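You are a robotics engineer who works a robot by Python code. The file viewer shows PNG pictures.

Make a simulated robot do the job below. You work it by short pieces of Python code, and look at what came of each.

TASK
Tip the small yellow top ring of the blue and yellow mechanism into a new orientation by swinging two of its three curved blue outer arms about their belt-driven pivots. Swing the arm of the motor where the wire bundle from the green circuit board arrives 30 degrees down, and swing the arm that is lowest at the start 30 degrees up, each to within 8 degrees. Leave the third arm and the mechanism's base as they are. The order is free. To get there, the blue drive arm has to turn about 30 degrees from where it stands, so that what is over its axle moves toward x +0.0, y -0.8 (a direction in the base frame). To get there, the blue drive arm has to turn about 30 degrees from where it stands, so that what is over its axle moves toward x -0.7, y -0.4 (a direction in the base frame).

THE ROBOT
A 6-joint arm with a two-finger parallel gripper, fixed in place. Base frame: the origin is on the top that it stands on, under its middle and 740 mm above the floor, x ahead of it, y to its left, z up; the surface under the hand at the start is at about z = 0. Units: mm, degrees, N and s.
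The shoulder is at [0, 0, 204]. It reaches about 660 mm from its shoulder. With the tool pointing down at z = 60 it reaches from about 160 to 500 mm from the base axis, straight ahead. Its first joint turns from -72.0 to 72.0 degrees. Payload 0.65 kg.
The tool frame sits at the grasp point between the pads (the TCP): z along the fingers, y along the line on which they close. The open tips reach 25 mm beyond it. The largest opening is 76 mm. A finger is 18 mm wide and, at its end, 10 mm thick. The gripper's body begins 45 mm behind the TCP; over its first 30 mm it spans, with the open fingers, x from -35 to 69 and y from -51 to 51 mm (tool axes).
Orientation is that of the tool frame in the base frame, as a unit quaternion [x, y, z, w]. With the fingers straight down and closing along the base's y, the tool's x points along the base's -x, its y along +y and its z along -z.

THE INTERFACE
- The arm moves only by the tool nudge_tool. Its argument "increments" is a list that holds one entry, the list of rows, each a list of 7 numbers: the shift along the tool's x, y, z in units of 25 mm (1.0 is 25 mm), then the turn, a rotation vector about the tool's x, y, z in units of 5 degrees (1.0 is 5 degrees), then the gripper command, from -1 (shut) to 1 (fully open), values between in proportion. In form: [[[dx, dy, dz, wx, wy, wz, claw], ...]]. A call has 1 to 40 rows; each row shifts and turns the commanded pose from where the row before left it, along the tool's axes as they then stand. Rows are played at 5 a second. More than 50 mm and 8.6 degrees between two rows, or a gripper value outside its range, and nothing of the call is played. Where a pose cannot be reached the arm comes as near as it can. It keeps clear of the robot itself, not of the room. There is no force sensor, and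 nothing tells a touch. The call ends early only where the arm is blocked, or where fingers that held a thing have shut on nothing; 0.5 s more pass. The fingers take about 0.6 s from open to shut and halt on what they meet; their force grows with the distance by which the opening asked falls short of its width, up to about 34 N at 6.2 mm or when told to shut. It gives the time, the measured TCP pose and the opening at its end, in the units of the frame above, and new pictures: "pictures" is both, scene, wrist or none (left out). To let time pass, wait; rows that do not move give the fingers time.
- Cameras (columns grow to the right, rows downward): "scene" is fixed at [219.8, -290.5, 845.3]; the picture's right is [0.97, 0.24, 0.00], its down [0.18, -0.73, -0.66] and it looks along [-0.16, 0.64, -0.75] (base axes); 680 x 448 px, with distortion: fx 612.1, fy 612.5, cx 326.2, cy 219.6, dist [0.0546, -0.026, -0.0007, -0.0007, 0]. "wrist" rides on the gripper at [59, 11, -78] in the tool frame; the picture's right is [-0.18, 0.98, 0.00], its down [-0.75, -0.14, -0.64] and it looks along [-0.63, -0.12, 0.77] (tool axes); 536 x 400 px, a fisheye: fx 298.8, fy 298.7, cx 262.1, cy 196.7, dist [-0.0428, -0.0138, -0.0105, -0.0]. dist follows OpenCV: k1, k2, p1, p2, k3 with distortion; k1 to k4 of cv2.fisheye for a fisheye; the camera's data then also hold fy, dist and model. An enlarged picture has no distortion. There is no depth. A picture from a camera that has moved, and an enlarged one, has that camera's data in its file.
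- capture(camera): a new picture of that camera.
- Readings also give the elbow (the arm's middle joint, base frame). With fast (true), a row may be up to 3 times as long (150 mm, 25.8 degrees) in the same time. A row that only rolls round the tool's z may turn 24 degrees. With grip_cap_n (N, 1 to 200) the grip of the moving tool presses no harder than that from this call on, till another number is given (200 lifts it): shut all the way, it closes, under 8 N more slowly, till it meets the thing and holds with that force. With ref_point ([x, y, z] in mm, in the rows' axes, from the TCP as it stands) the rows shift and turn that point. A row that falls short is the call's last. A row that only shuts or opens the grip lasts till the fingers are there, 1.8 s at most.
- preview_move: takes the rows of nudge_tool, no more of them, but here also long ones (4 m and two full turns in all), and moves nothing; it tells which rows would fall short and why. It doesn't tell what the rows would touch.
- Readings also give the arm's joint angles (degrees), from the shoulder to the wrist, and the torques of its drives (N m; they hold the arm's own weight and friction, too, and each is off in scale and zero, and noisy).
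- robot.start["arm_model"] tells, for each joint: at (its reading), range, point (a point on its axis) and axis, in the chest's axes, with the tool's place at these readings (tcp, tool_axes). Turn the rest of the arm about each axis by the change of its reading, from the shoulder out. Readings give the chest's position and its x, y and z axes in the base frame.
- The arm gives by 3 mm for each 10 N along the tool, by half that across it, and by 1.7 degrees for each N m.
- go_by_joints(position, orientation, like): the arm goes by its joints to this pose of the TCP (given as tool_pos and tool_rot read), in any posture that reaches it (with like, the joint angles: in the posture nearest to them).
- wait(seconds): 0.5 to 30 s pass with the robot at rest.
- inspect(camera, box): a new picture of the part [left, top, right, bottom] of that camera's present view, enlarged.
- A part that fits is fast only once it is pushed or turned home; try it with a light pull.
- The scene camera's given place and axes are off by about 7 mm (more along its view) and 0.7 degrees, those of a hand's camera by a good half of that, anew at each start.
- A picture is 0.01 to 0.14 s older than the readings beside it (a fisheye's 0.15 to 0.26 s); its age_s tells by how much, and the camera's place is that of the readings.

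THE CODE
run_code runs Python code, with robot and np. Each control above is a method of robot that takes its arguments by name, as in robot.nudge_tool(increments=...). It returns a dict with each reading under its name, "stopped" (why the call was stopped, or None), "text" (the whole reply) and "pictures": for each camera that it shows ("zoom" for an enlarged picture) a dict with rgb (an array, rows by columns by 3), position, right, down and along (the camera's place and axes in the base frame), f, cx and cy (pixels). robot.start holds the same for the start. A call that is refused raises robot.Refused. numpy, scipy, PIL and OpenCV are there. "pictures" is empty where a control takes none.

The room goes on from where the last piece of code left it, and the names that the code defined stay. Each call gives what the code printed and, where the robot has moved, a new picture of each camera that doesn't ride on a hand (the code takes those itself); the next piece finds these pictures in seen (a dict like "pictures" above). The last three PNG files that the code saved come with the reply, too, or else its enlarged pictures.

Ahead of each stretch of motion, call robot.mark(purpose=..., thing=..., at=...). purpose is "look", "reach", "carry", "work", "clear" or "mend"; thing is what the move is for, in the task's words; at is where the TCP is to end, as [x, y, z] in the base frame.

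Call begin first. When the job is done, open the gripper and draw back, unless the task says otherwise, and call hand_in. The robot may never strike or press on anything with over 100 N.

Request:
begin()

```text
The code runs in /workdir/runs/start0.
t: 0.0
tool_pos: [123.6, 191.7, 317.5]
tool_rot: [0.0, 1.0, 0.001, -0.001]
grip_width: 76.0
joint angles: [-57.2, -15.0, 0.0, 64.1, 0.1, 90.0, 57.2]
joint torques: [0.13, -2.7, 0.16, -3.95, 0.02, 0.0, 0.01]
elbow: [-27.0, -43.5, 396.6]
chest position: [0.5, -0.2, 204.3]
chest axes: [[1.0, -0.0002, 0.0], [0.0002, 1.0, 0.0], [0.0, 0.0, 1.0]]
at 0 s; pictures: scene
```

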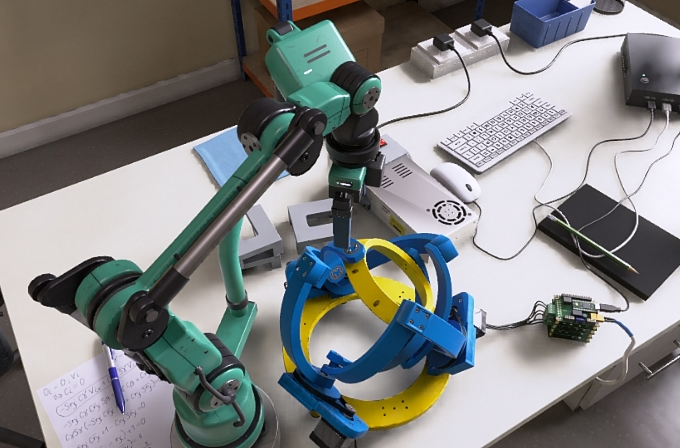

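```python
import json
from PIL import Image
s=robot.start
for k,v in s.items():
    if k!='pictures': print(k, v)
print(s['pictures'].keys())
for k,p in s['pictures'].items():
    print(k,{a:b for a,b in p.items() if a!='rgb'})
r=robot.inspect(camera='scene',box=[260,210,520,448])
p=r['pictures']['zoom']; print({a:b for a,b in p.items() if a!='rgb'}, p['rgb'].shape)
z0=p
Image.fromarray(p['rgb']).save('z0.png')
r=robot.capture(camera='wrist')
w0=r['pictures']['wrist']; print({a:b for a,b in w0.items() if a!='rgb'})
Image.fromarray(w0['rgb']).save('w0.png')
```

```text
stopped None
text t: 0.0
tool_pos: [123.6, 191.7, 317.5]
tool_rot: [0.0, 1.0, 0.001, -0.001]
grip_width: 76.0
joint angles: [-57.2, -15.0, 0.0, 64.1, 0.1, 90.0, 57.2]
joint torques: [0.13, -2.7, 0.16, -3.95, 0.02, 0.0, 0.01]
elbow: [-27.0, -43.5, 396.6]
chest position: [0.5, -0.2, 204.3]
chest axes: [[1.0, -0.0002, 0.0], [0.0002, 1.0, 0.0], [0.0, 0.0, 1.0]]
t 0.0
tool_pos [123.6, 191.7, 317.5]
tool_rot [0.0, 1.0, 0.001, -0.001]
grip_width 76.0
joint angles [-57.2, -15.0, 0.0, 64.1, 0.1, 90.0, 57.2]
joint torques [0.13, -2.7, 0.16, -3.95, 0.02, 0.0, 0.01]
elbow [-27.0, -43.5, 396.6]
chest position [0.5, -0.2, 204.3]
chest axes [[1.0, -0.0002, 0.0], [0.0002, 1.0, 0.0], [0.0, 0.0, 1.0]]
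arm_model {'at': [-57.18, -15.05, 0.0, 64.13, 0.12, 90.05, 57.19], 'range': [[-69.0, 69.0], [-52.0, 84.0], [0.0, 0.0], [28.0, 167.0], [-164.0, 164.0], [-115.0, 115.0], [-172.0, 172.0]], 'point': [[0.0, 0.0, -104.0], [0.0, 0.0, 0.0], [-8.4, -13.1, 58.0], [-28.1, -43.6, 193.2], [69.4, 107.6, 280.4], [123.6, 191.6, 280.4], [123.5, 191.6, 221.4]], 'axis': [[0.0, 0.0, -1.0], [0.0, 0.0, 0.0], [0.0, 0.0, 0.0], [0.0, 0.0, 0.0], [0.5421, 0.8403, 0.0], [-0.8403, 0.5421, 0.002], [-0.0022, 0.0004, -1.0]], 'slides': [False, False, False, False, False, False, False], 'tcp': [123.3, 191.7, 114.4], 'tool_axes': [[-1.0, 0.0002, 0.0022], [0.0002, 1.0, 0.0004], [-0.0022, 0.0004, -1.0]]}
dict_keys(['scene', 'wrist'])
scene {'position': array([ 219.8, -290.5,  845.3]), 'right': array([0.971, 0.239, 0.   ]), 'down': array([ 0.1802, -0.7322, -0.6568]), 'along': array([-0.157 ,  0.6378, -0.754 ]), 'f': 612.1, 'cx': 326.2, 'cy': 219.6, 'fy': 612.5, 'dist': array([ 0.0546, -0.026 , -0.0007, -0.0007,  0.    ]), 'model': 'radial', 'age_s': 0.043}
wrist {'position': array([ 63.8, 203.2, 396.6]), 'right': array([1.852e-01, 9.827e-01, 4.000e-04]), 'down': array([ 0.7538, -0.1424,  0.6415]), 'along': array([ 0.6305, -0.1185, -0.767 ]), 'f': 298.8, 'cx': 262.1, 'cy': 196.7, 'fy': 298.7, 'dist': array([-0.0428, -0.0138, -0.0105, -0.    ]), 'model': 'fisheye', 'age_s': 0.169}
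{'position': array([ 219.8, -290.5,  845.3]), 'right': array([0.971, 0.239, 0.   ]), 'down': array([ 0.1802, -0.7322, -0.6568]), 'along': array([-0.157 ,  0.6378, -0.754 ]), 'f': 1163.1, 'cx': 219.5, 'cy': 18.1, 'age_s': 0.043} (449, 680, 3)
{'position': array([ 63.8, 203.2, 396.6]), 'right': array([1.852e-01, 9.827e-01, 4.000e-04]), 'down': array([ 0.7538, -0.1424,  0.6415]), 'along': array([ 0.6305, -0.1185, -0.767 ]), 'f': 298.8, 'cx': 262.1, 'cy': 196.7, 'fy': 298.7, 'dist': array([-0.0428, -0.0138, -0.0105, -0.    ]), 'model': 'fisheye', 'age_s': 0.169}
at 0 s; pictures: z0.png, w0.png
```

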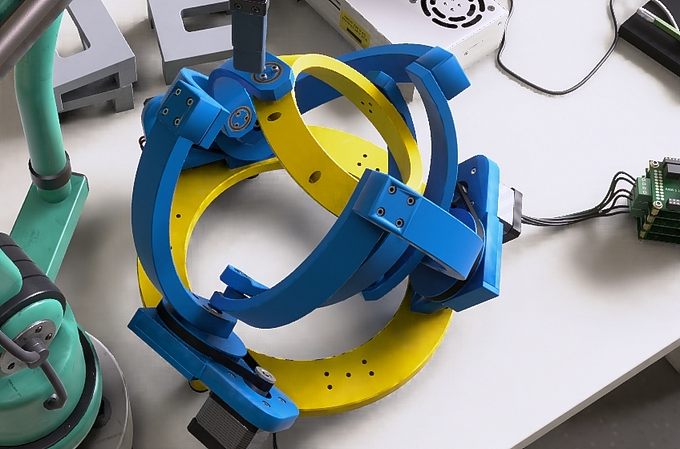

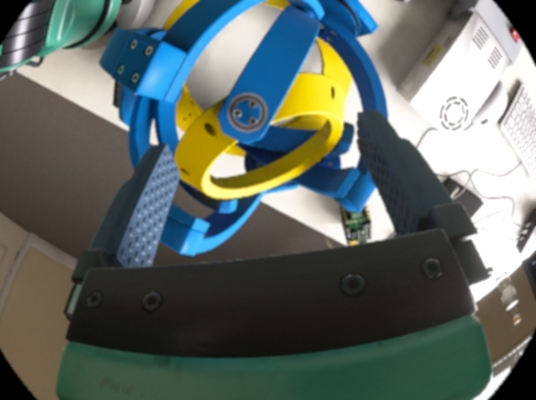

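```python
def zoom(cam,box,name=None,up=1):
    r=robot.inspect(camera=cam,box=box)
    p=r['pictures']['zoom']
    if name:
        im=Image.fromarray(p['rgb'])
        if up!=1: im=im.resize((int(im.width*up),int(im.height*up)),Image.LANCZOS)
        im.save(name)
    print(name,{a:b for a,b in p.items() if a in('f','cx','cy')},p['rgb'].shape)
    return p
zA=zoom('scene',[270,220,390,310],'zA.png',1.5)
zB=zoom('scene',[375,225,510,385],'zB.png',1.5)
zC=zoom('scene',[270,345,410,448],'zC.png',1.5)
```

```text
zA.png {'f': 3058.6, 'cx': 320.9, 'cy': -2.2} (449, 680, 3)
zB.png {'f': 1724.7, 'cx': 13.5, 'cy': -15.3} (449, 680, 3)
zC.png {'f': 2700.6, 'cx': 279.1, 'cy': -551.7} (449, 680, 3)
at 0 s; pictures: zA.png, zB.png, zC.png
```

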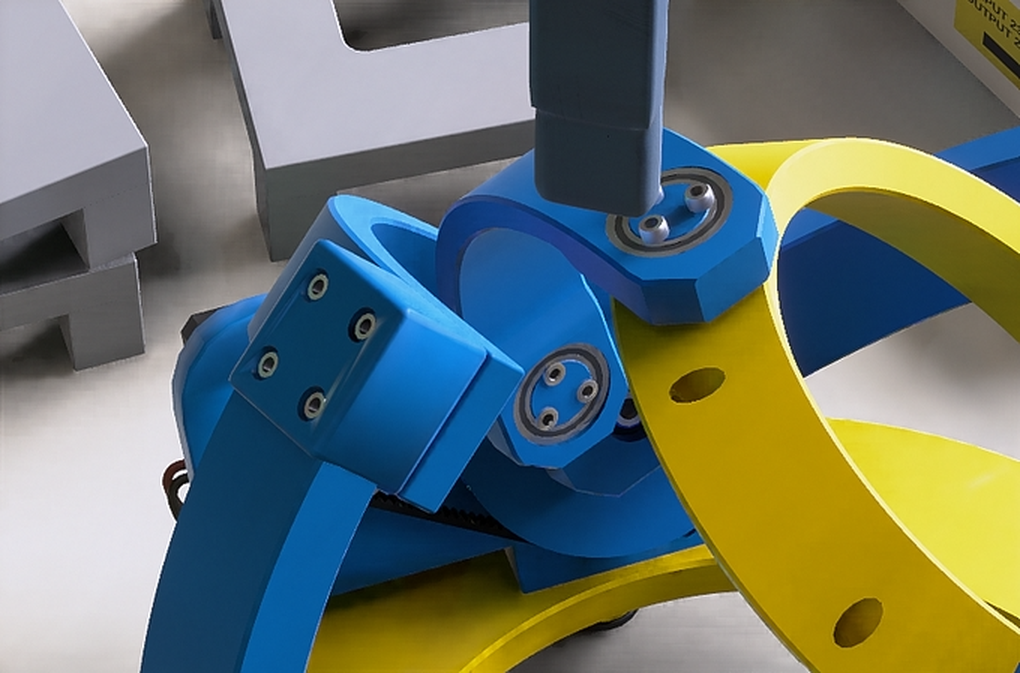

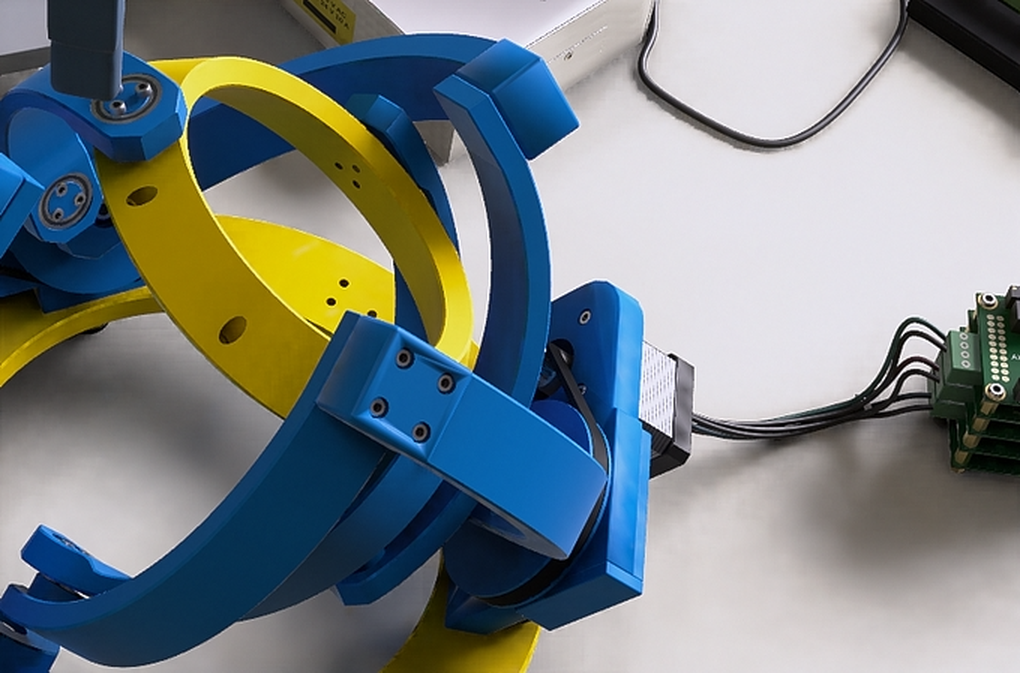

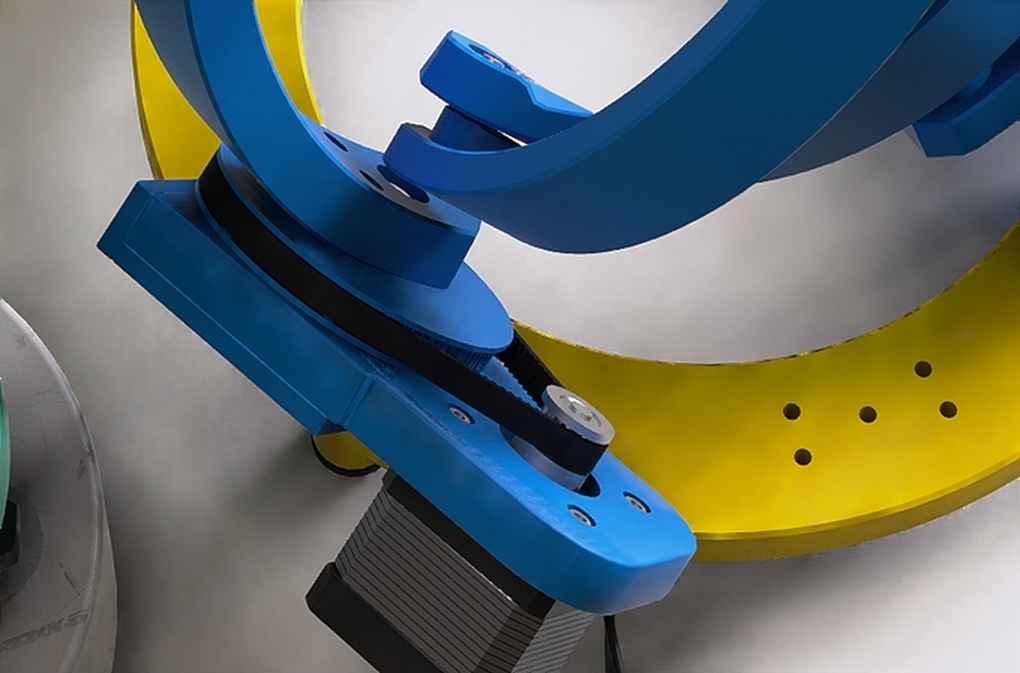

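```python
wA=zoom('wrist',[90,0,400,260],'wA.png',2)
wB=zoom('wrist',[90,0,250,130],'wB.png',2)
wC=zoom('wrist',[250,100,410,250],'wC.png',2)
print({a:b for a,b in wA.items() if a!='rgb'})
```

```text
wA.png {'f': 355.1, 'cx': 309.3, 'cy': 400.5} (536, 536, 3)
wB.png {'f': 645.4, 'cx': 562.4, 'cy': 663.0} (536, 536, 3)
wC.png {'f': 868.1, 'cx': 36.3, 'cy': 344.2} (536, 536, 3)
{'position': array([ 63.8, 203.2, 396.6]), 'right': array([1.852e-01, 9.827e-01, 4.000e-04]), 'down': array([ 0.7538, -0.1424,  0.6415]), 'along': array([ 0.6305, -0.1185, -0.767 ]), 'f': 355.1, 'cx': 309.3, 'cy': 400.5, 'age_s': 0.169}
at 0 s; pictures: wA.png, wB.png, wC.png
```

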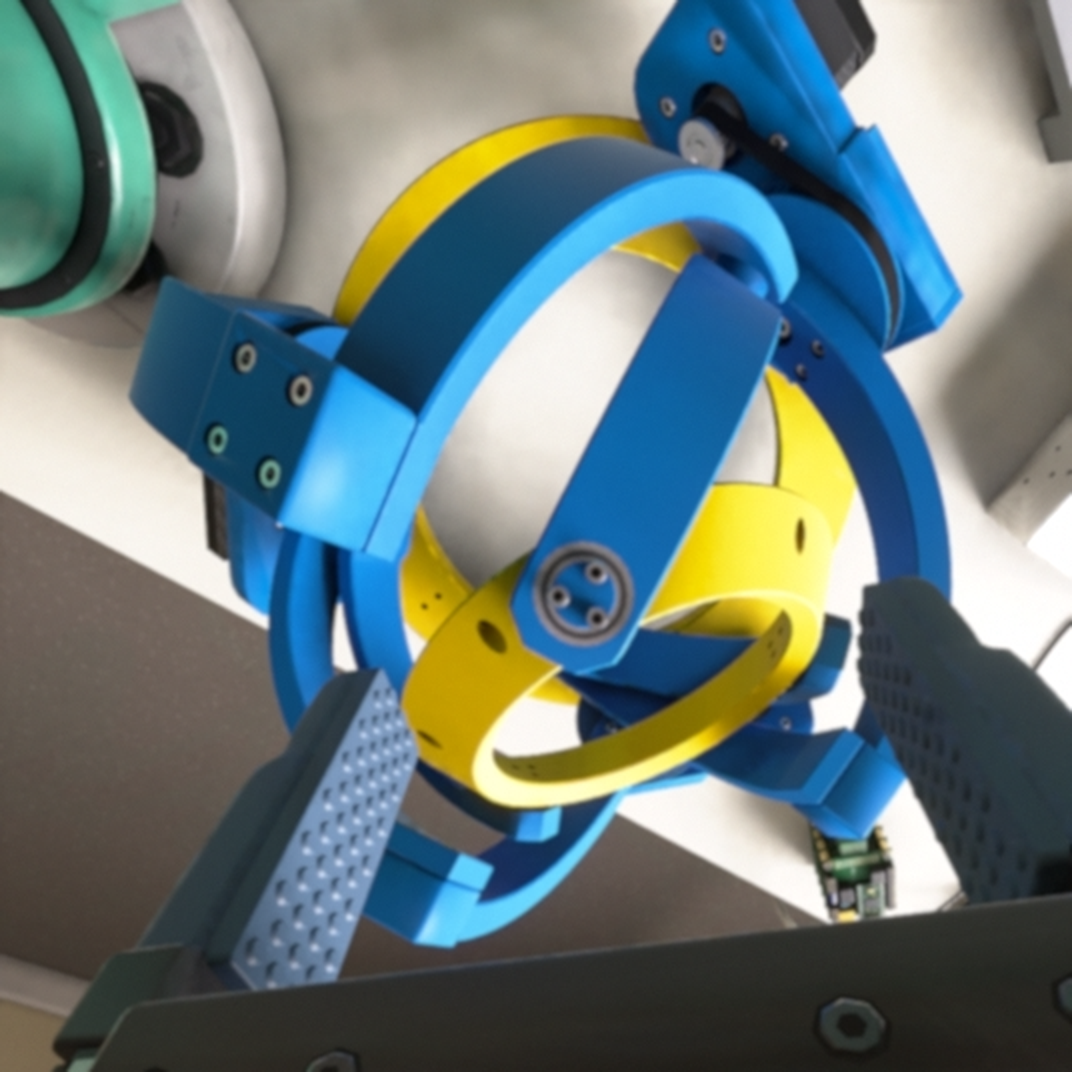

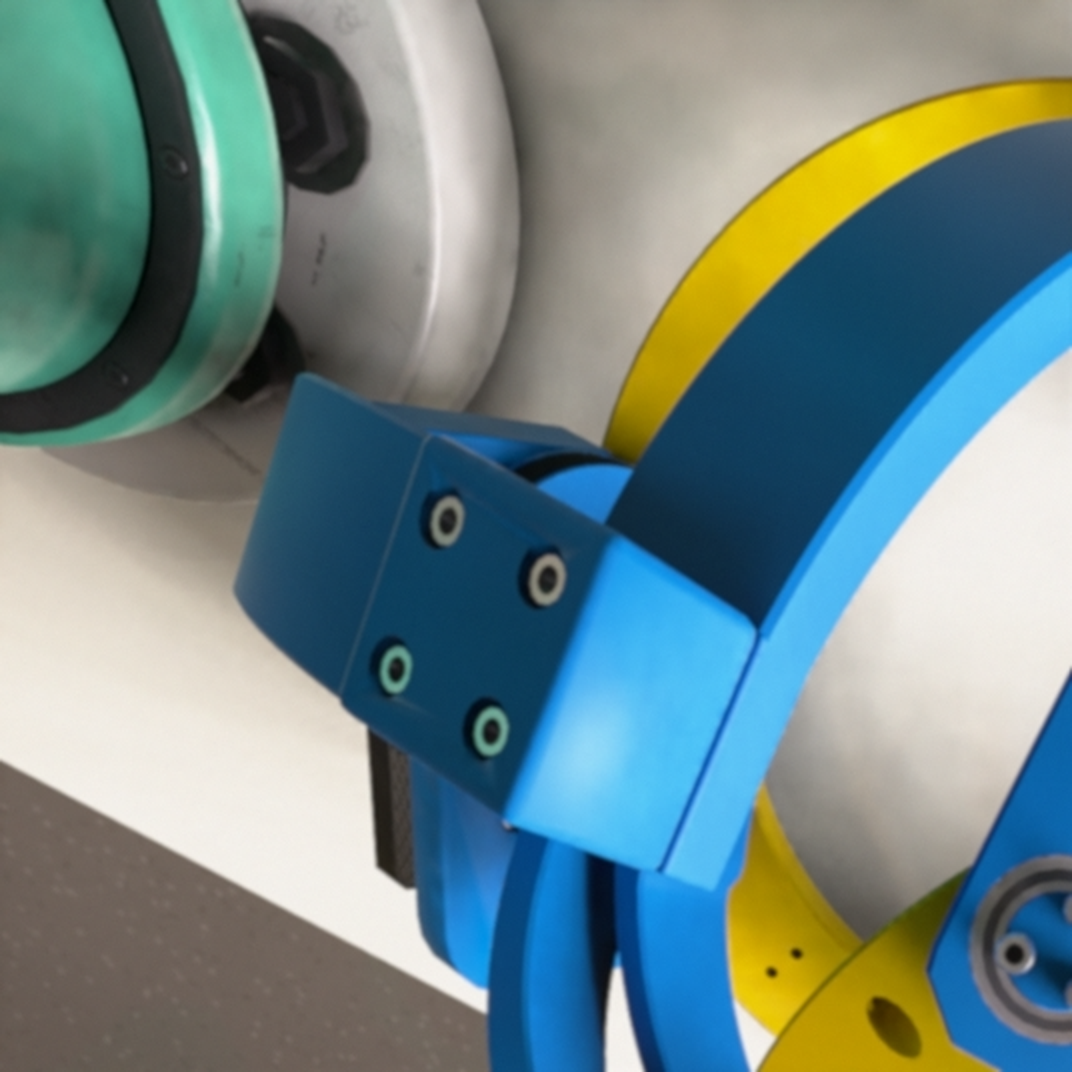

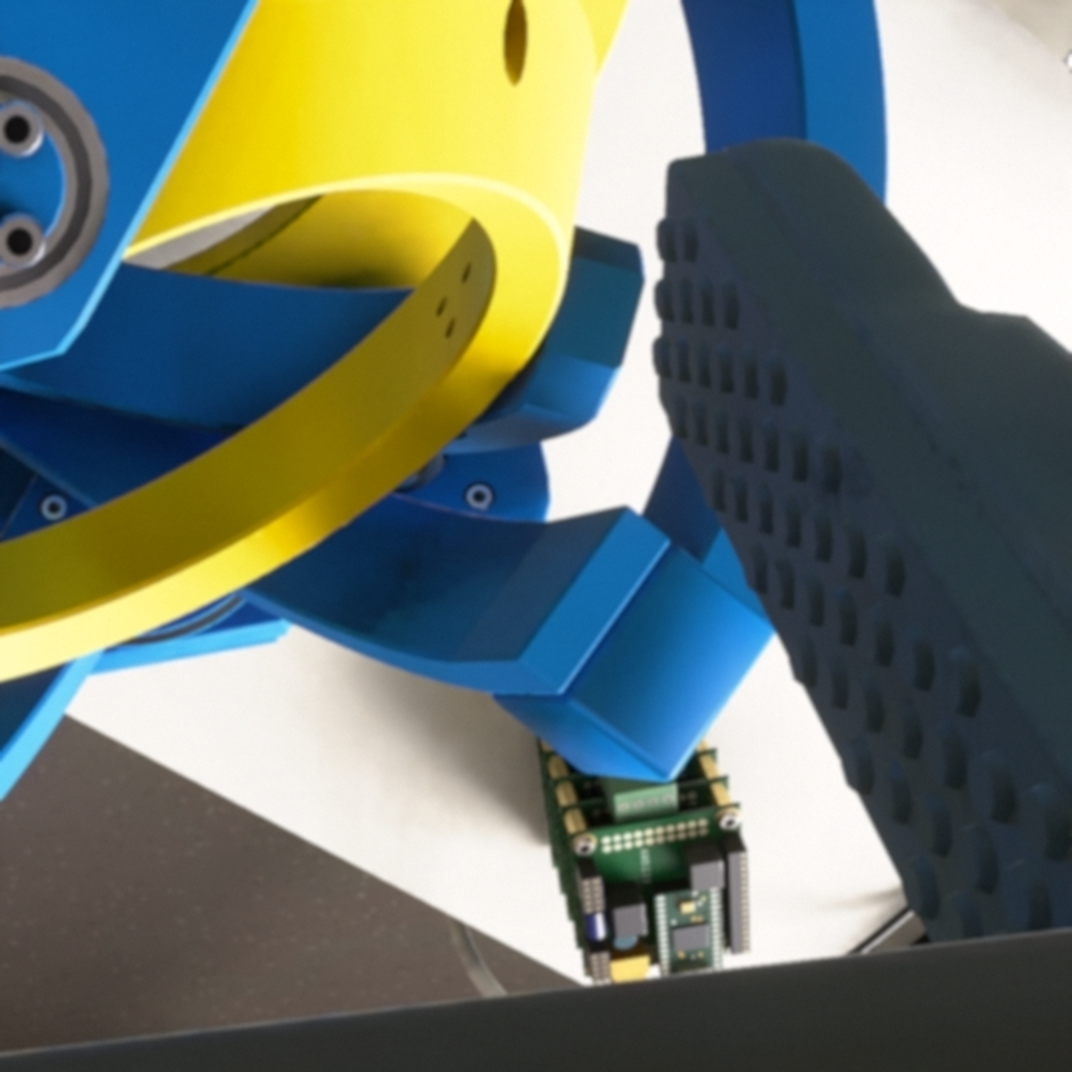

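```python
np.set_printoptions(precision=2,suppress=True)
def ray(p,u,v,up=1):
    u=(u+0.5)/up-0.5; v=(v+0.5)/up-0.5
    d=np.array(p['along'])+np.array(p['right'])*(u-p['cx'])/p['f']+np.array(p['down'])*(v-p['cy'])/p['f']
    return np.array(p['position'],float), d/np.linalg.norm(d)
def tri(*rays):
    A=np.zeros((3,3));b=np.zeros(3)
    for o,d in rays:
        M=np.eye(3)-np.outer(d,d);A+=M;b+=M@o
    x=np.linalg.solve(A,b)
    return x,[round(float(np.linalg.norm(np.cross(x-o,d))),1) for o,d in rays]
def onz(r,z):
    o,d=r; return o+d*(z-o[2])/d[2]
S=[]
for a,b in [((317,286),(547,579)),((364,326),(491,731)),((267,364),(447,520)),((314,405),(395,669))]:
    x,e=tri(ray(zA,*a,1.5),ray(wB,*b,2));S.append(x);print(x,e)
S=np.array(S);print(S.mean(0),np.linalg.norm(S[0]-S[1]),np.linalg.norm(S[0]-S[2]))
print('top bearing',tri(ray(zA,668,212,1.5),ray(wA,583,593,2)))
# far block corners
print('B corner',tri(ray(zB,434,90,1.5),ray(wC,520,660,2)))
print('B corner',tri(ray(zB,579,124,1.5),ray(wC,668,780,2)))
print('B corner',tri(ray(zB,541,57,1.5),ray(wC,668,780,2)))
print('B corner',tri(ray(zB,434,90,1.5),ray(wC,627,507,2)))
print('B corner',tri(ray(zB,505,39,1.5),ray(wC,778,625,2)))
zD=zoom('scene',[385,285,485,385],'zD.png',2)
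zE=zoom('scene',[395,222,475,292],'zE.png',2)
zF=zoom('scene',[270,225,490,448],'zF.png',2.5)
```

```text
[ 81.51 143.66 251.77] [3.7, 3.7]
[ 92.36 133.81 256.84] [3.5, 3.5]
[ 75.7  132.63 243.43] [3.9, 3.9]
[ 86.57 122.79 248.56] [3.7, 3.7]
[ 84.03 133.22 250.15] 15.508559099116448 14.994386126679284
top bearing (array([133.16, 183.2 , 236.66]), [2.6, 2.6])
B corner (array([225.2 , 235.86, 207.  ]), [0.9, 0.9])
B corner (array([275.08, 260.75, 179.95]), [5.5, 5.5])
B corner (array([256.12, 258.49, 204.43]), [0.1, 0.1])
B corner (array([224.73, 258.74, 177.34]), [0.5, 0.5])
B corner (array([244.76, 279.49, 185.65]), [0.0, 0.0])
zD.png {'f': 2761.2, 'cx': -149.2, 'cy': -293.9} (449, 680, 3)
zE.png {'f': 3931.0, 'cx': -357.6, 'cy': -15.5} (449, 680, 3)
zF.png {'f': 1241.3, 'cx': 231.3, 'cy': -11.0} (449, 680, 3)
at 0 s; pictures: zD.png, zE.png, zF.png
```

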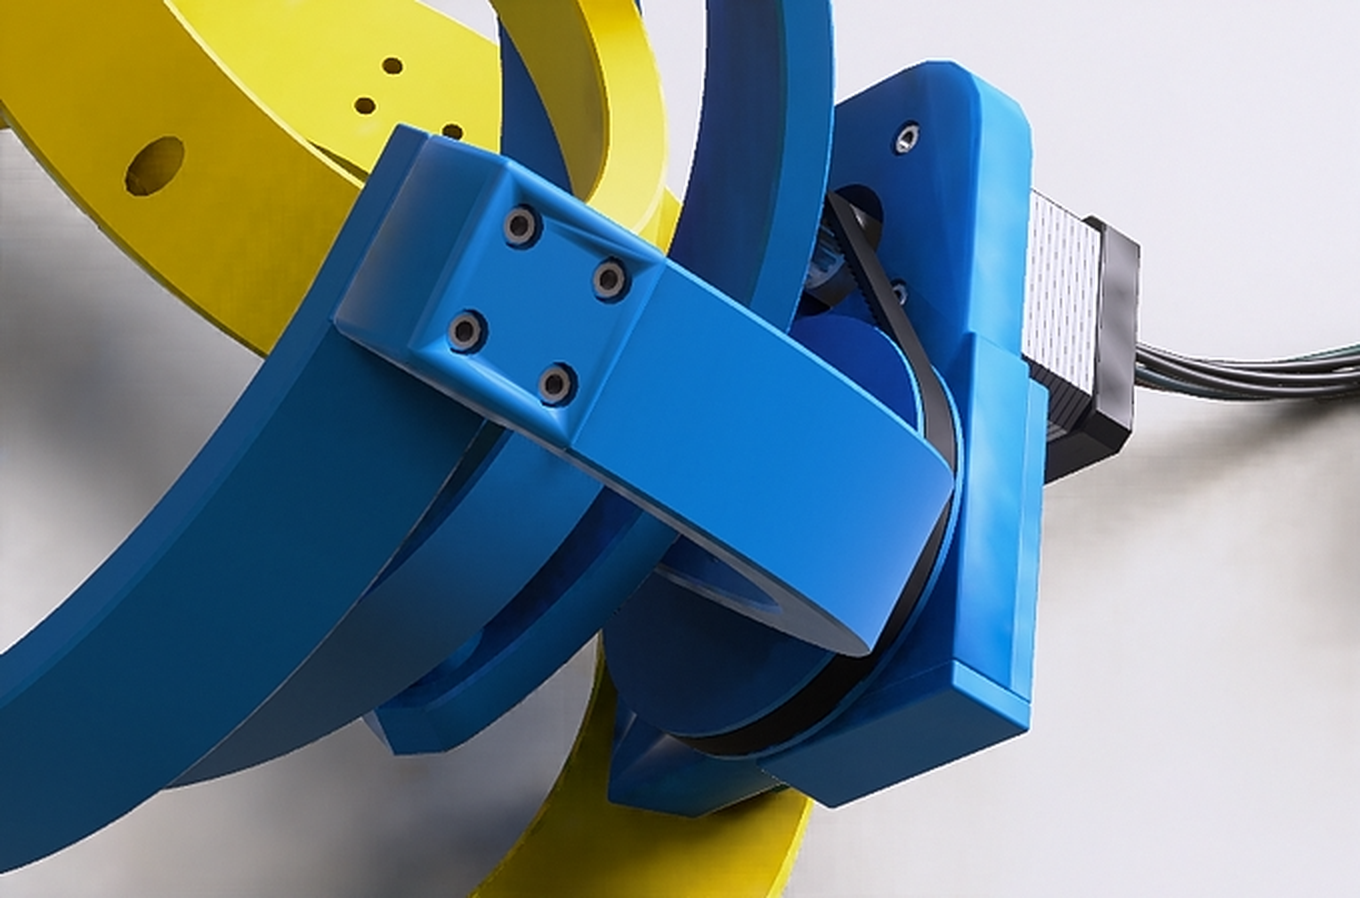

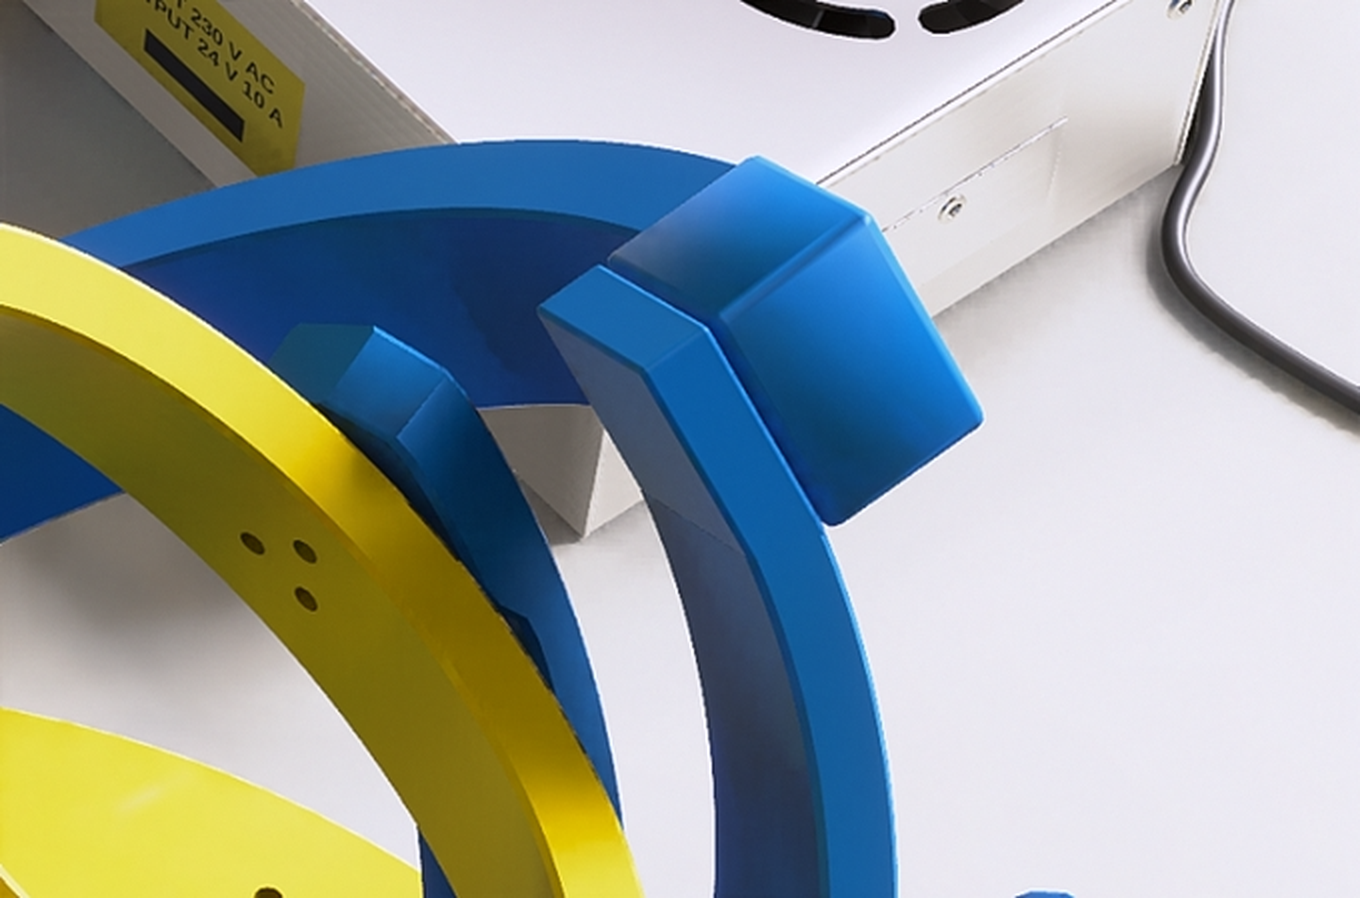

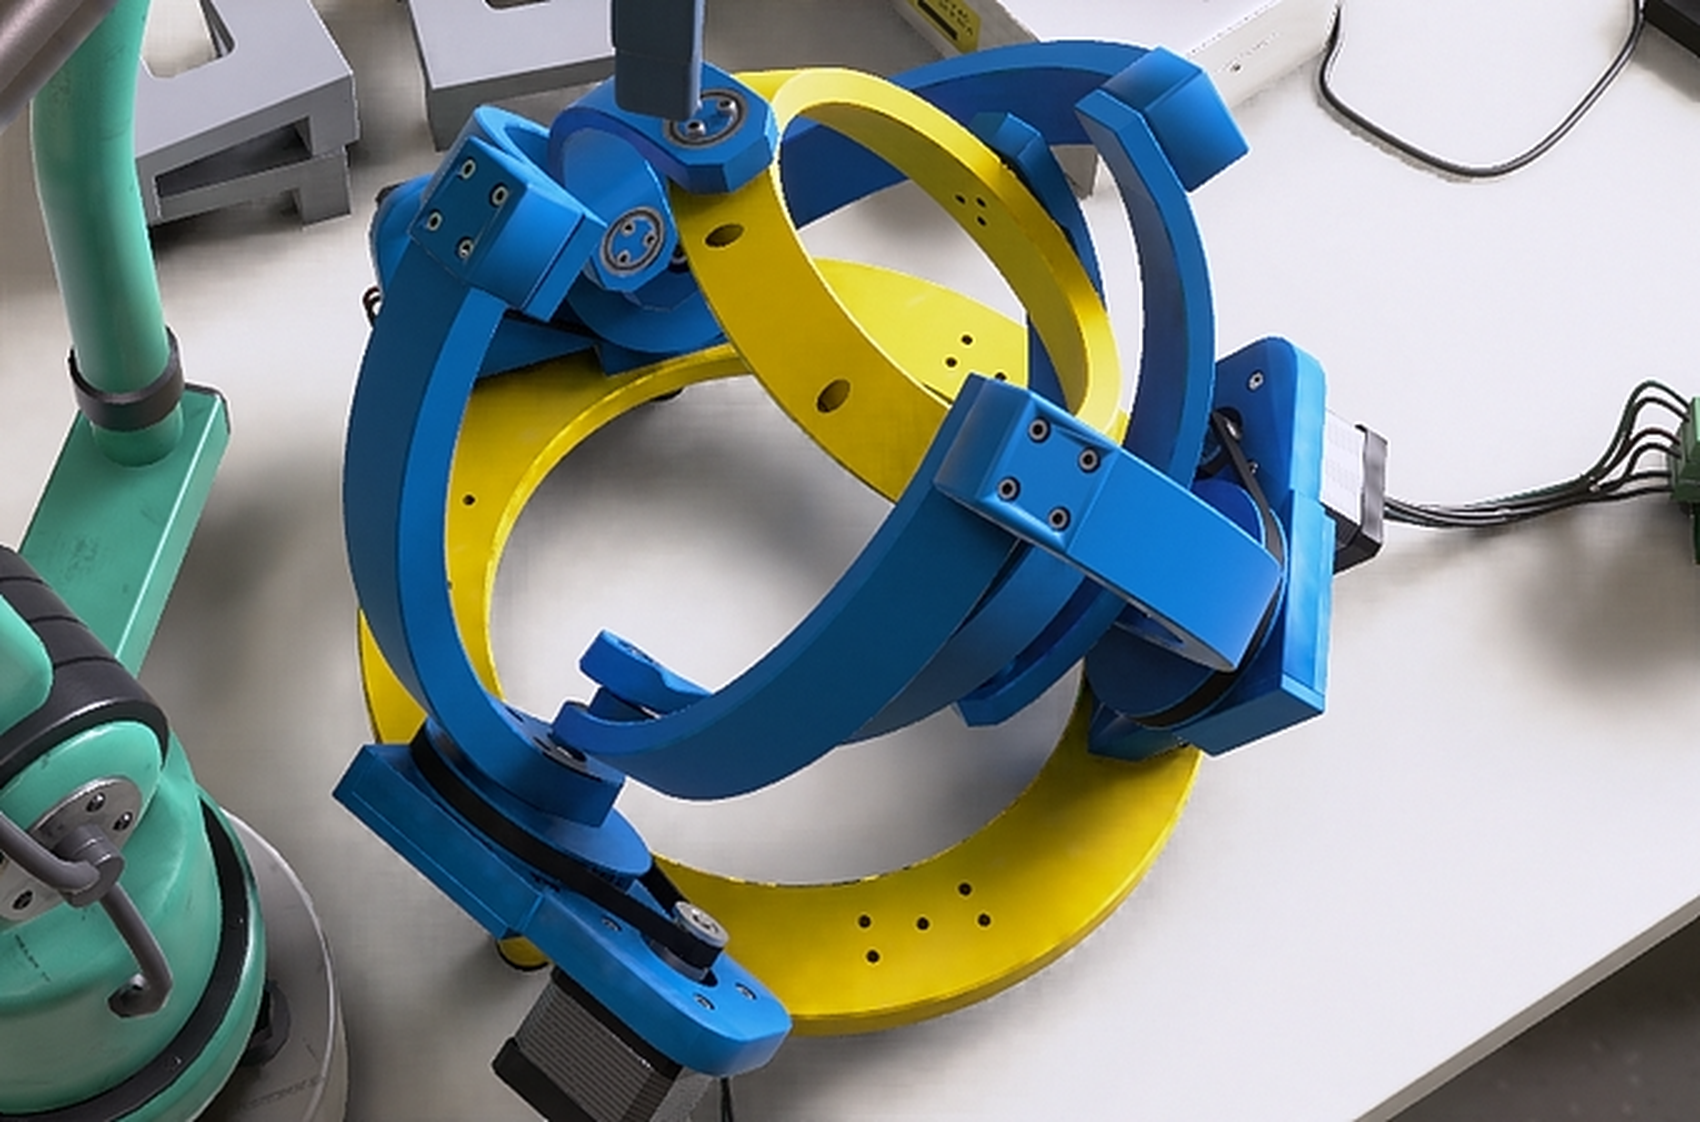

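```python
wD=zoom('wrist',[150,180,250,270],'wD.png',2)
wE=zoom('wrist',[290,0,390,70],'wE.png',2)
zG=zoom('scene',[305,150,395,260],'zG.png',2)
```

```text
wD.png {'f': 1462.4, 'cx': 595.3, 'cy': 116.4} (536, 536, 3)
wE.png {'f': 1119.4, 'cx': -113.0, 'cy': 1023.2} (536, 536, 3)
zG.png {'f': 2501.2, 'cx': 242.7, 'cy': 283.9} (449, 680, 3)
at 0 s; pictures: wD.png, wE.png, zG.png
```

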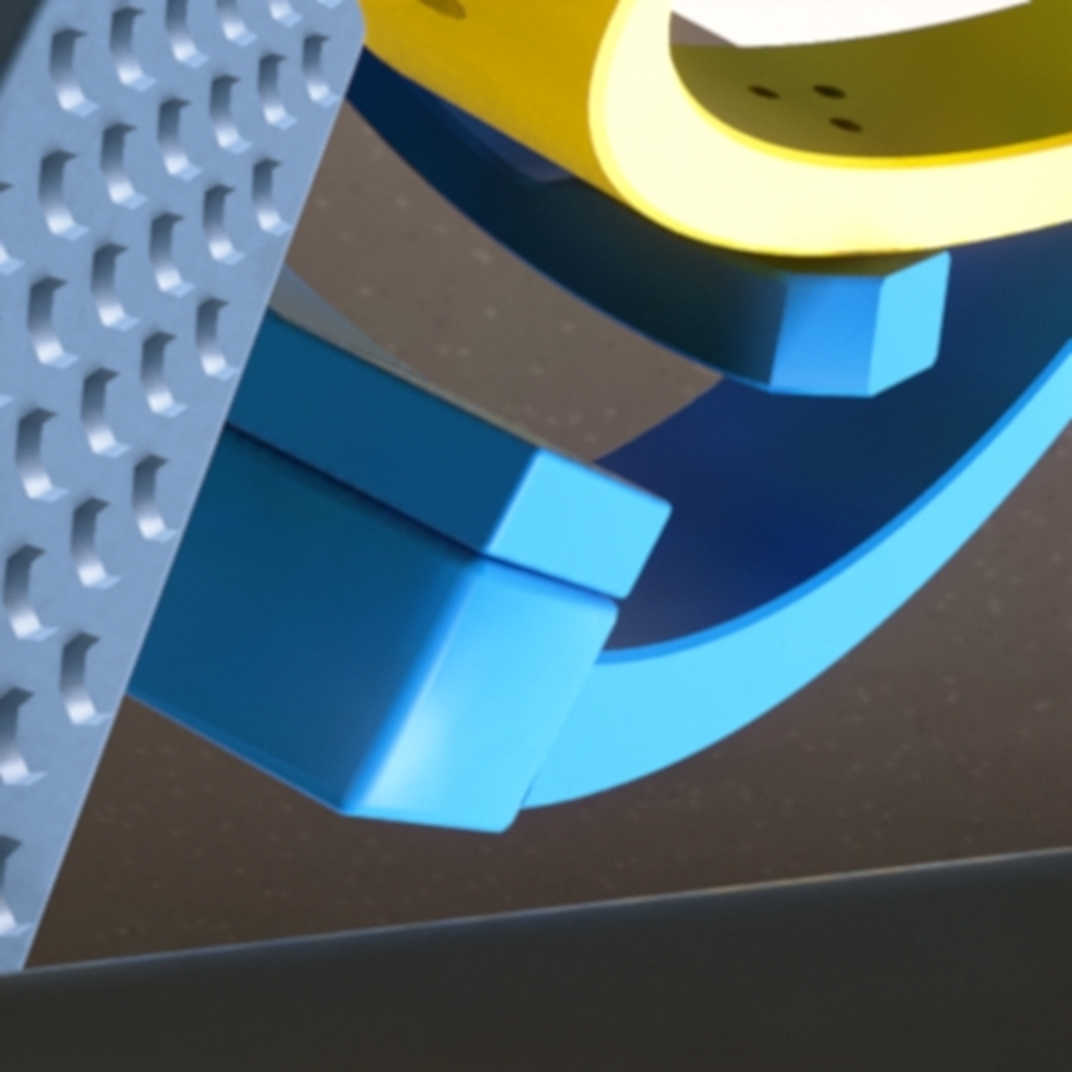

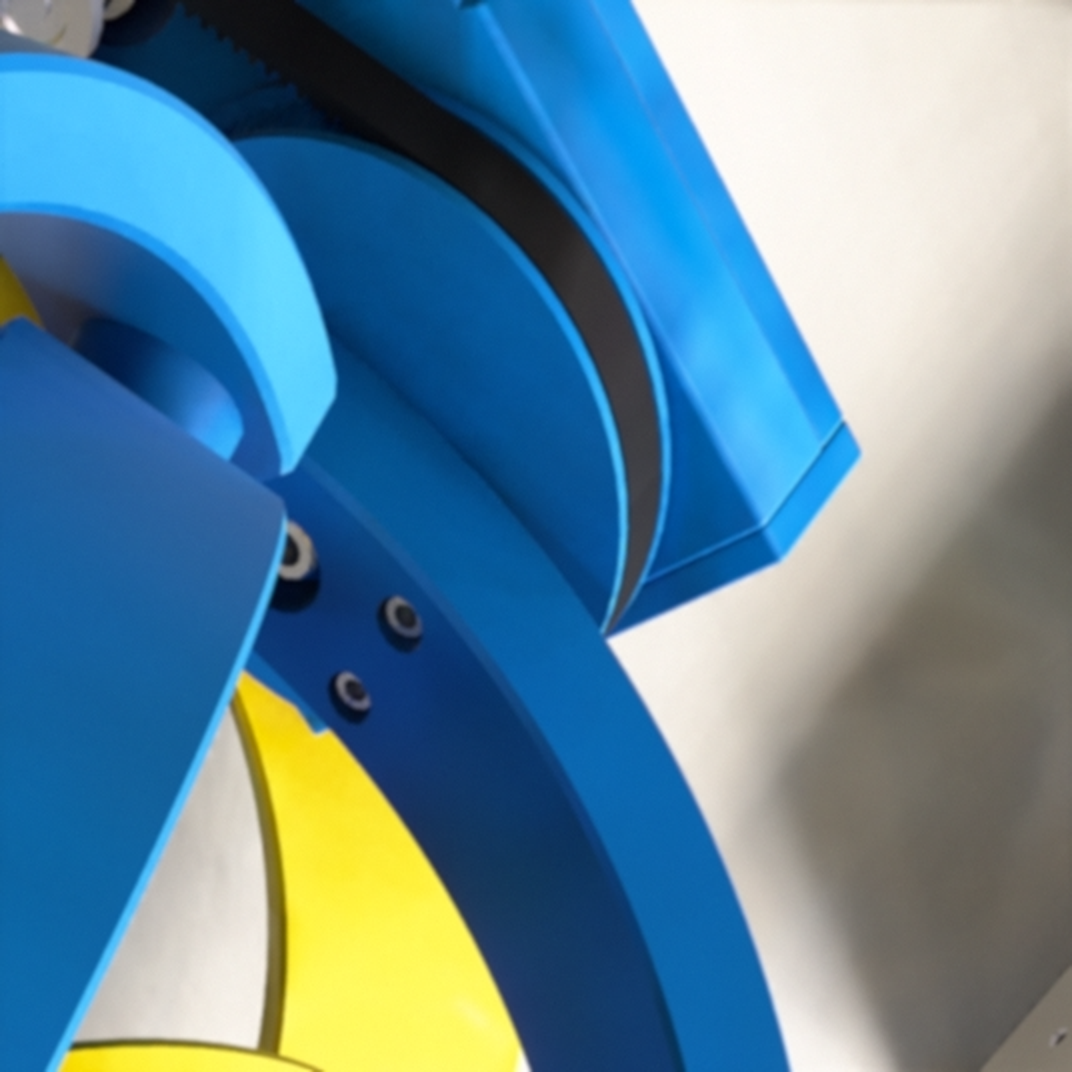

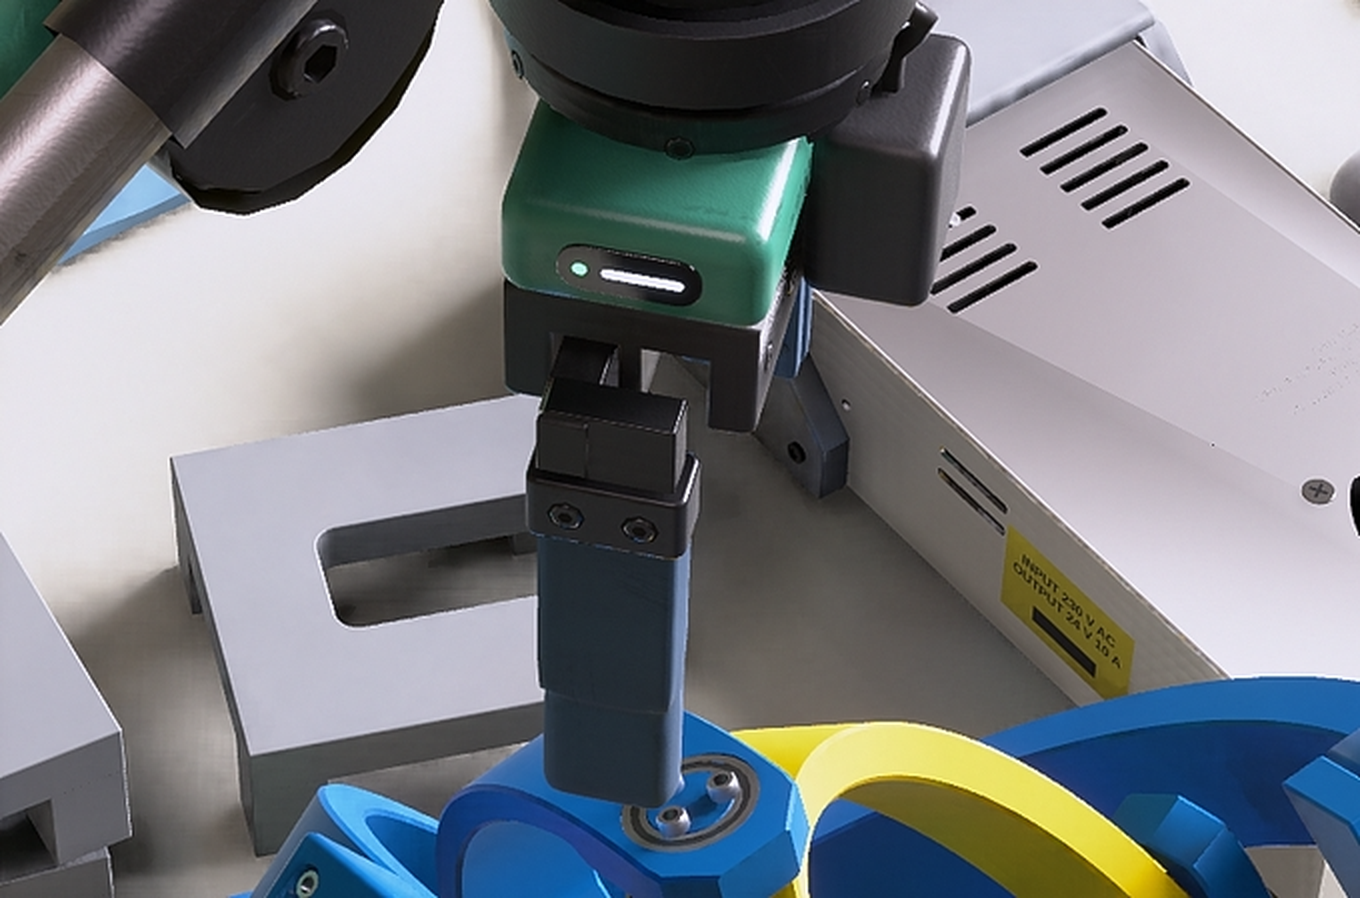

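```python
from scipy.spatial.transform import Rotation as Rot
from scipy.optimize import least_squares
def proj(p,X,up=1,corr=None):
    X=np.asarray(X,float)
    M=np.array([p['right'],p['down'],p['along']])
    c=(X-np.array(p['position']))@M.T
    if corr is not None:
        c=Rot.from_rotvec(np.radians(corr[3:])).apply(c-corr[:3])
    u=p['cx']+p['f']*c[...,0]/c[...,2]; v=p['cy']+p['f']*c[...,1]/c[...,2]
    return np.stack([(u+0.5)*up-0.5,(v+0.5)*up-0.5],-1)
P0=dict(cx=160,cy=180,cz=160,yaw=0,tilt=35.26,qA=30,qB=60,qC=30,Rs=125,Rt=126,R2o=103,R2i=95,am=-15,ap=15,hw=15,sa=7.5,st=7.5,Rax=110)
for n in ['M1','M2','S1','S2','S3','PN']:
    for k,v in zip('art',(140,20,0)): P0[n+k]=v
for n,x in dict(TB=(133,183,236),YH=(200,220,190),G1=(400,280,50),G2=(400,230,50)).items():
    for k,v in zip('xyz',x): P0[n+k]=v
for c in 'sw':
    for i in range(6): P0[c+str(i)]=0
def frame(P,arm,q):
    az=np.radians(P['yaw']+dict(A=0,B=120,C=240)[arm]); ti=np.radians(P['tilt'])
    a=np.array([np.cos(az)*np.cos(ti),np.sin(az)*np.cos(ti),-np.sin(ti)])
    r0=np.array([np.cos(az)*np.sin(ti),np.sin(az)*np.sin(ti),np.cos(ti)])
    t0=np.cross(a,r0); q=np.radians(q)
    r=r0*np.cos(q)+t0*np.sin(q)
    return a,r,np.cross(a,r)
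def cen(P): return np.array([P['cx'],P['cy'],P['cz']])
def pt(P,d):
    if d[0]=='blk':
        _,arm,sa,st,R=d; a,r,t=frame(P,arm[0],P['q'+arm])
        return cen(P)+a*(P['ap'] if sa>0 else P['am'])+t*st*P['hw']+r*P[R]
    if d[0]=='scr':
        _,arm,sa,st=d; a,r,t=frame(P,arm[0],P['q'+arm])
        return cen(P)+a*((P['ap']+P['am'])/2+sa*P['sa'])+t*st*P['st']+r*P['Rs']
    if d[0]=='mnt':
        _,arm,n=d; a,r,t=frame(P,arm,0)
        return cen(P)+a*P[n+'a']+r*P[n+'r']+t*P[n+'t']
    if d[0]=='ax':
        a,r,t=frame(P,d[1],0); return cen(P)+a*P['Rax']
    if d[0]=='free': return np.array([P[d[1]+k] for k in 'xyz'])
    if d[0]=='fix': return np.array(d[1],float)
OBS=[]
def ob(p,cam,up,lst):
    for uv,d in lst: OBS.append((p,cam,up,np.array(uv,float),d))
ob(zA,'s',1.5,[((317,286),('scr','C',-1,1)),((364,326),('scr','C',-1,-1)),((267,364),('scr','C',1,1)),((314,405),('scr','C',1,-1)),
 ((322,238),('blk','C',-1,1,'Rt')),((409,311),('blk','C',-1,-1,'Rt')),((229,379),('blk','C',1,1,'Rt')),((315,455),('blk','C',1,-1,'Rt')),((524,372),('blk','C',-1,-1,'R2i')),((490,352),('blk','C',-1,-1,'R2o')),((432,513),('blk','C',1,-1,'R2i')),((398,495),('blk','C',1,-1,'R2o')),((668,212),('free','TB'))])
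ob(wB,'w',2,[((547,579),('scr','C',-1,1)),((491,731),('scr','C',-1,-1)),((447,520),('scr','C',1,1)),((395,669),('scr','C',1,-1)),
 ((617,532),('blk','C',-1,1,'Rt')),((508,820),('blk','C',-1,-1,'Rt')),((430,435),('blk','C',1,1,'Rt')),((340,700),('blk','C',1,-1,'Rt')),((758,628),('blk','C',-1,1,'R2o')),((663,871),('blk','C',-1,-1,'R2o')),((715,890),('blk','C',-1,-1,'R2i'))])
ob(zD,'s',2,[((521,226),('scr','A',-1,-1)),((609,279),('scr','A',1,-1)),((464,332),('scr','A',-1,1)),((555,385),('scr','A',1,1)),
 ((398,124),('blk','A',-1,-1,'R2i')),((430,133),('blk','A',-1,-1,'R2o')),((507,160),('blk','A',-1,-1,'Rt')),((412,358),('blk','A',-1,1,'Rt')),((333,322),('blk','A',-1,1,'R2o')),((667,259),('blk','A',1,-1,'Rt')),((568,450),('blk','A',1,1,'Rt')),
 ((1030,731),('mnt','A','M1')),((951,686),('mnt','A','M2')),((907,137),('mnt','A','S1'))])
ob(wD,'w',2,[((540,448),('blk','A',-1,-1,'R2i')),((483,553),('blk','A',-1,-1,'R2o')),((672,505),('blk','A',1,-1,'R2i')),((624,598),('blk','A',1,-1,'R2o')),((343,815),('blk','A',-1,-1,'Rt')),((504,834),('blk','A',1,-1,'Rt'))])
ob(zE,'s',2,[((538,307),('blk','B',1,-1,'R2i')),((600,265),('blk','B',1,-1,'R2o')),((645,372),('blk','B',-1,-1,'R2i')),((706,325),('blk','B',-1,-1,'R2o')),((755,155),('blk','B',1,-1,'Rt')),((872,215),('blk','B',-1,-1,'Rt')),((985,420),('blk','B',-1,1,'Rt')),((832,527),('blk','B',-1,1,'R2o')),((287.7,563.7),('free','YH'))])
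ob(wC,'w',2,[((627,507),('blk','B',1,-1,'R2i')),((668,541),('blk','B',1,-1,'R2o')),((520,660),('blk','B',-1,-1,'R2i')),((560,693),('blk','B',-1,-1,'R2o')),((668,782),('blk','B',-1,-1,'Rt')),((452.7,302),('free','YH')),((729,820),('free','G1')),((584,845),('free','G2')),((479,496),('mnt','A','S1'))])
ob(zB,'s',1.5,[((988,300),('free','G1')),((996,392),('free','G2'))])
ob(wE,'w',2,[((861,452),('mnt','B','M1')),((781,561),('mnt','B','M2')),((288,550),('ax','B'))])
ob(wA,'w',2,[((717,41),('mnt','B','S1')),((778,143),('mnt','B','S2')),((668,106),('mnt','B','S3')),((702,145),('mnt','B','PN')),((583,593),('free','TB'))])
ob(zC,'s',1.5,[((97,246),('mnt','C','M1')),((139,181),('mnt','C','M2')),((582,516),('mnt','C','S1')),((461,414),('mnt','C','S2')),((637,501),('mnt','C','S3')),((578,412),('mnt','C','PN'))])
ob(zG,'s',2,[((605,800),('fix',(123.6,144.5,292.5)))])
def corr(P,c): return np.array([P[c+str(i)] for i in range(6)])
def fit(P0,verbose=True):
    keys=list(P0)
    def res(x):
        P=dict(zip(keys,x)); out=[]
        for p,c,up,uv,d in OBS:
            X=pt(P,d); dist=np.linalg.norm(X-p['position'])
            e=(proj(p,X,up,corr(P,c))-uv)/(p['f']*up)*((X-p['position'])@p['along'])
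            out+=list(e/(1.0 if d[0]=='fix' else 0.5))
        out+=list(corr(P,'s')/np.array([4,4,7,.5,.5,.5]))+list(corr(P,'w')/np.array([2.5,2.5,4,.3,.3,.3]))
        return np.array(out)
    so=least_squares(res,[float(P0[k]) for k in keys],loss='soft_l1',f_scale=2)
    P=dict(zip(keys,so.x)); sd=np.sqrt(np.diag(np.linalg.pinv(so.jac.T@so.jac)))
    if verbose:
        print(', '.join(f'{k}={P[k]:.1f}±{s:.1f}' for k,s in zip(keys,sd)))
        e=res(so.x)[:2*len(OBS)].reshape(-1,2)*0.5
        print('rms',np.sqrt((e**2).mean()))
        for o,ee in zip(OBS,e):
            if np.linalg.norm(ee)>1: print(o[1],o[4],ee)
    return P
P=fit(P0)
for arm in 'ABC':
    a,r,t=frame(P,arm,P['q'+arm]); print(arm,a,r,t,cen(P)+r*P['Rt'])
```

```text
cx=159.7±1.0, cy=172.6±2.0, cz=157.0±3.1, yaw=2.3±0.3, tilt=35.2±0.3, qA=34.1±0.3, qB=69.1±0.4, qC=23.4±0.2, Rs=132.0±1.4, Rt=132.0±1.4, R2o=111.4±1.2, R2i=103.0±1.1, am=-13.5±0.5, ap=13.8±0.5, hw=13.7±0.2, sa=7.5±0.2, st=7.5±0.2, Rax=119.2±1.5, M1a=157.5±1.8, M1r=34.3±1.1, M1t=34.9±0.8, M2a=141.7±1.6, M2r=34.1±1.1, M2t=35.0±0.7, S1a=141.2±1.7, S1r=15.4±1.0, S1t=-72.2±0.9, S2a=141.0±1.8, S2r=16.2±1.4, S2t=-41.3±0.8, S3a=140.5±1.8, S3r=-14.1±1.5, S3t=-72.3±0.9, PNa=129.5±1.7, PNr=2.3±1.4, PNt=-57.1±0.8, TBx=127.9±1.1, TBy=183.3±2.0, TBz=245.5±2.6, YHx=194.2±1.3, YHy=236.1±2.4, YHz=161.7±3.3, G1x=426.9±3.3, G1y=318.7±3.4, G1z=51.3±4.3, G2x=430.2±3.3, G2y=279.5±3.1, G2z=50.4±4.3, s0=-0.1±2.2, s1=-3.2±2.2, s2=0.6±6.6, s3=-0.2±0.2, s4=0.5±0.2, s5=-0.1±0.2, w0=0.4±1.9, w1=1.0±2.0, w2=0.9±1.7, w3=-0.2±0.1, w4=0.1±0.2, w5=-0.0±0.2
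rms 0.19570570326709255
A [ 0.82  0.03 -0.58] [ 0.5  -0.54  0.68] [-0.29 -0.84 -0.46] [225.55 101.14 246.31]
B [-0.44  0.69 -0.58] [0.68 0.67 0.29] [ 0.59 -0.27 -0.76] [249.46 261.43 195.46]
C [-0.38 -0.72 -0.58] [-0.6  -0.28  0.75] [-0.71  0.63 -0.33] [ 80.68 135.28 255.97]
at 0 s; pictures: none, as the robot has not moved
```

```python
from PIL import ImageDraw
zR=zoom('scene',[200,0,440,260])
im=Image.fromarray(zR['rgb']).resize((1700,1122),Image.LANCZOS);dr=ImageDraw.Draw(im)
am=robot.start['arm_model']
for i,x in enumerate(am['point']+[am['tcp']]):
    u,v=proj(zR,np.array(x)+[0,0,204],2.5,corr(P,'s'));dr.ellipse([u-5,v-5,u+5,v+5],fill='red');dr.text((u+8,v),str(i),fill='yellow')
im.save('zR.png')
zS=zoom('scene',[0,0,500,448])
im=Image.fromarray(zS['rgb']).resize((1700,1122),Image.LANCZOS);dr=ImageDraw.Draw(im)
for i,x in enumerate(am['point']+[am['tcp']]):
    u,v=proj(zS,np.array(x)+[0,0,204],2.5,corr(P,'s'));dr.ellipse([u-5,v-5,u+5,v+5],fill='red');dr.text((u+8,v),str(i),fill='yellow')
im.save('zS.png')
```

```text
None {'f': 1064.3, 'cx': 350.6, 'cy': 378.7} (449, 680, 3)
None {'f': 618.6, 'cx': 354.5, 'cy': 219.9} (449, 680, 3)
at 0 s; pictures: zR.png, zS.png
```

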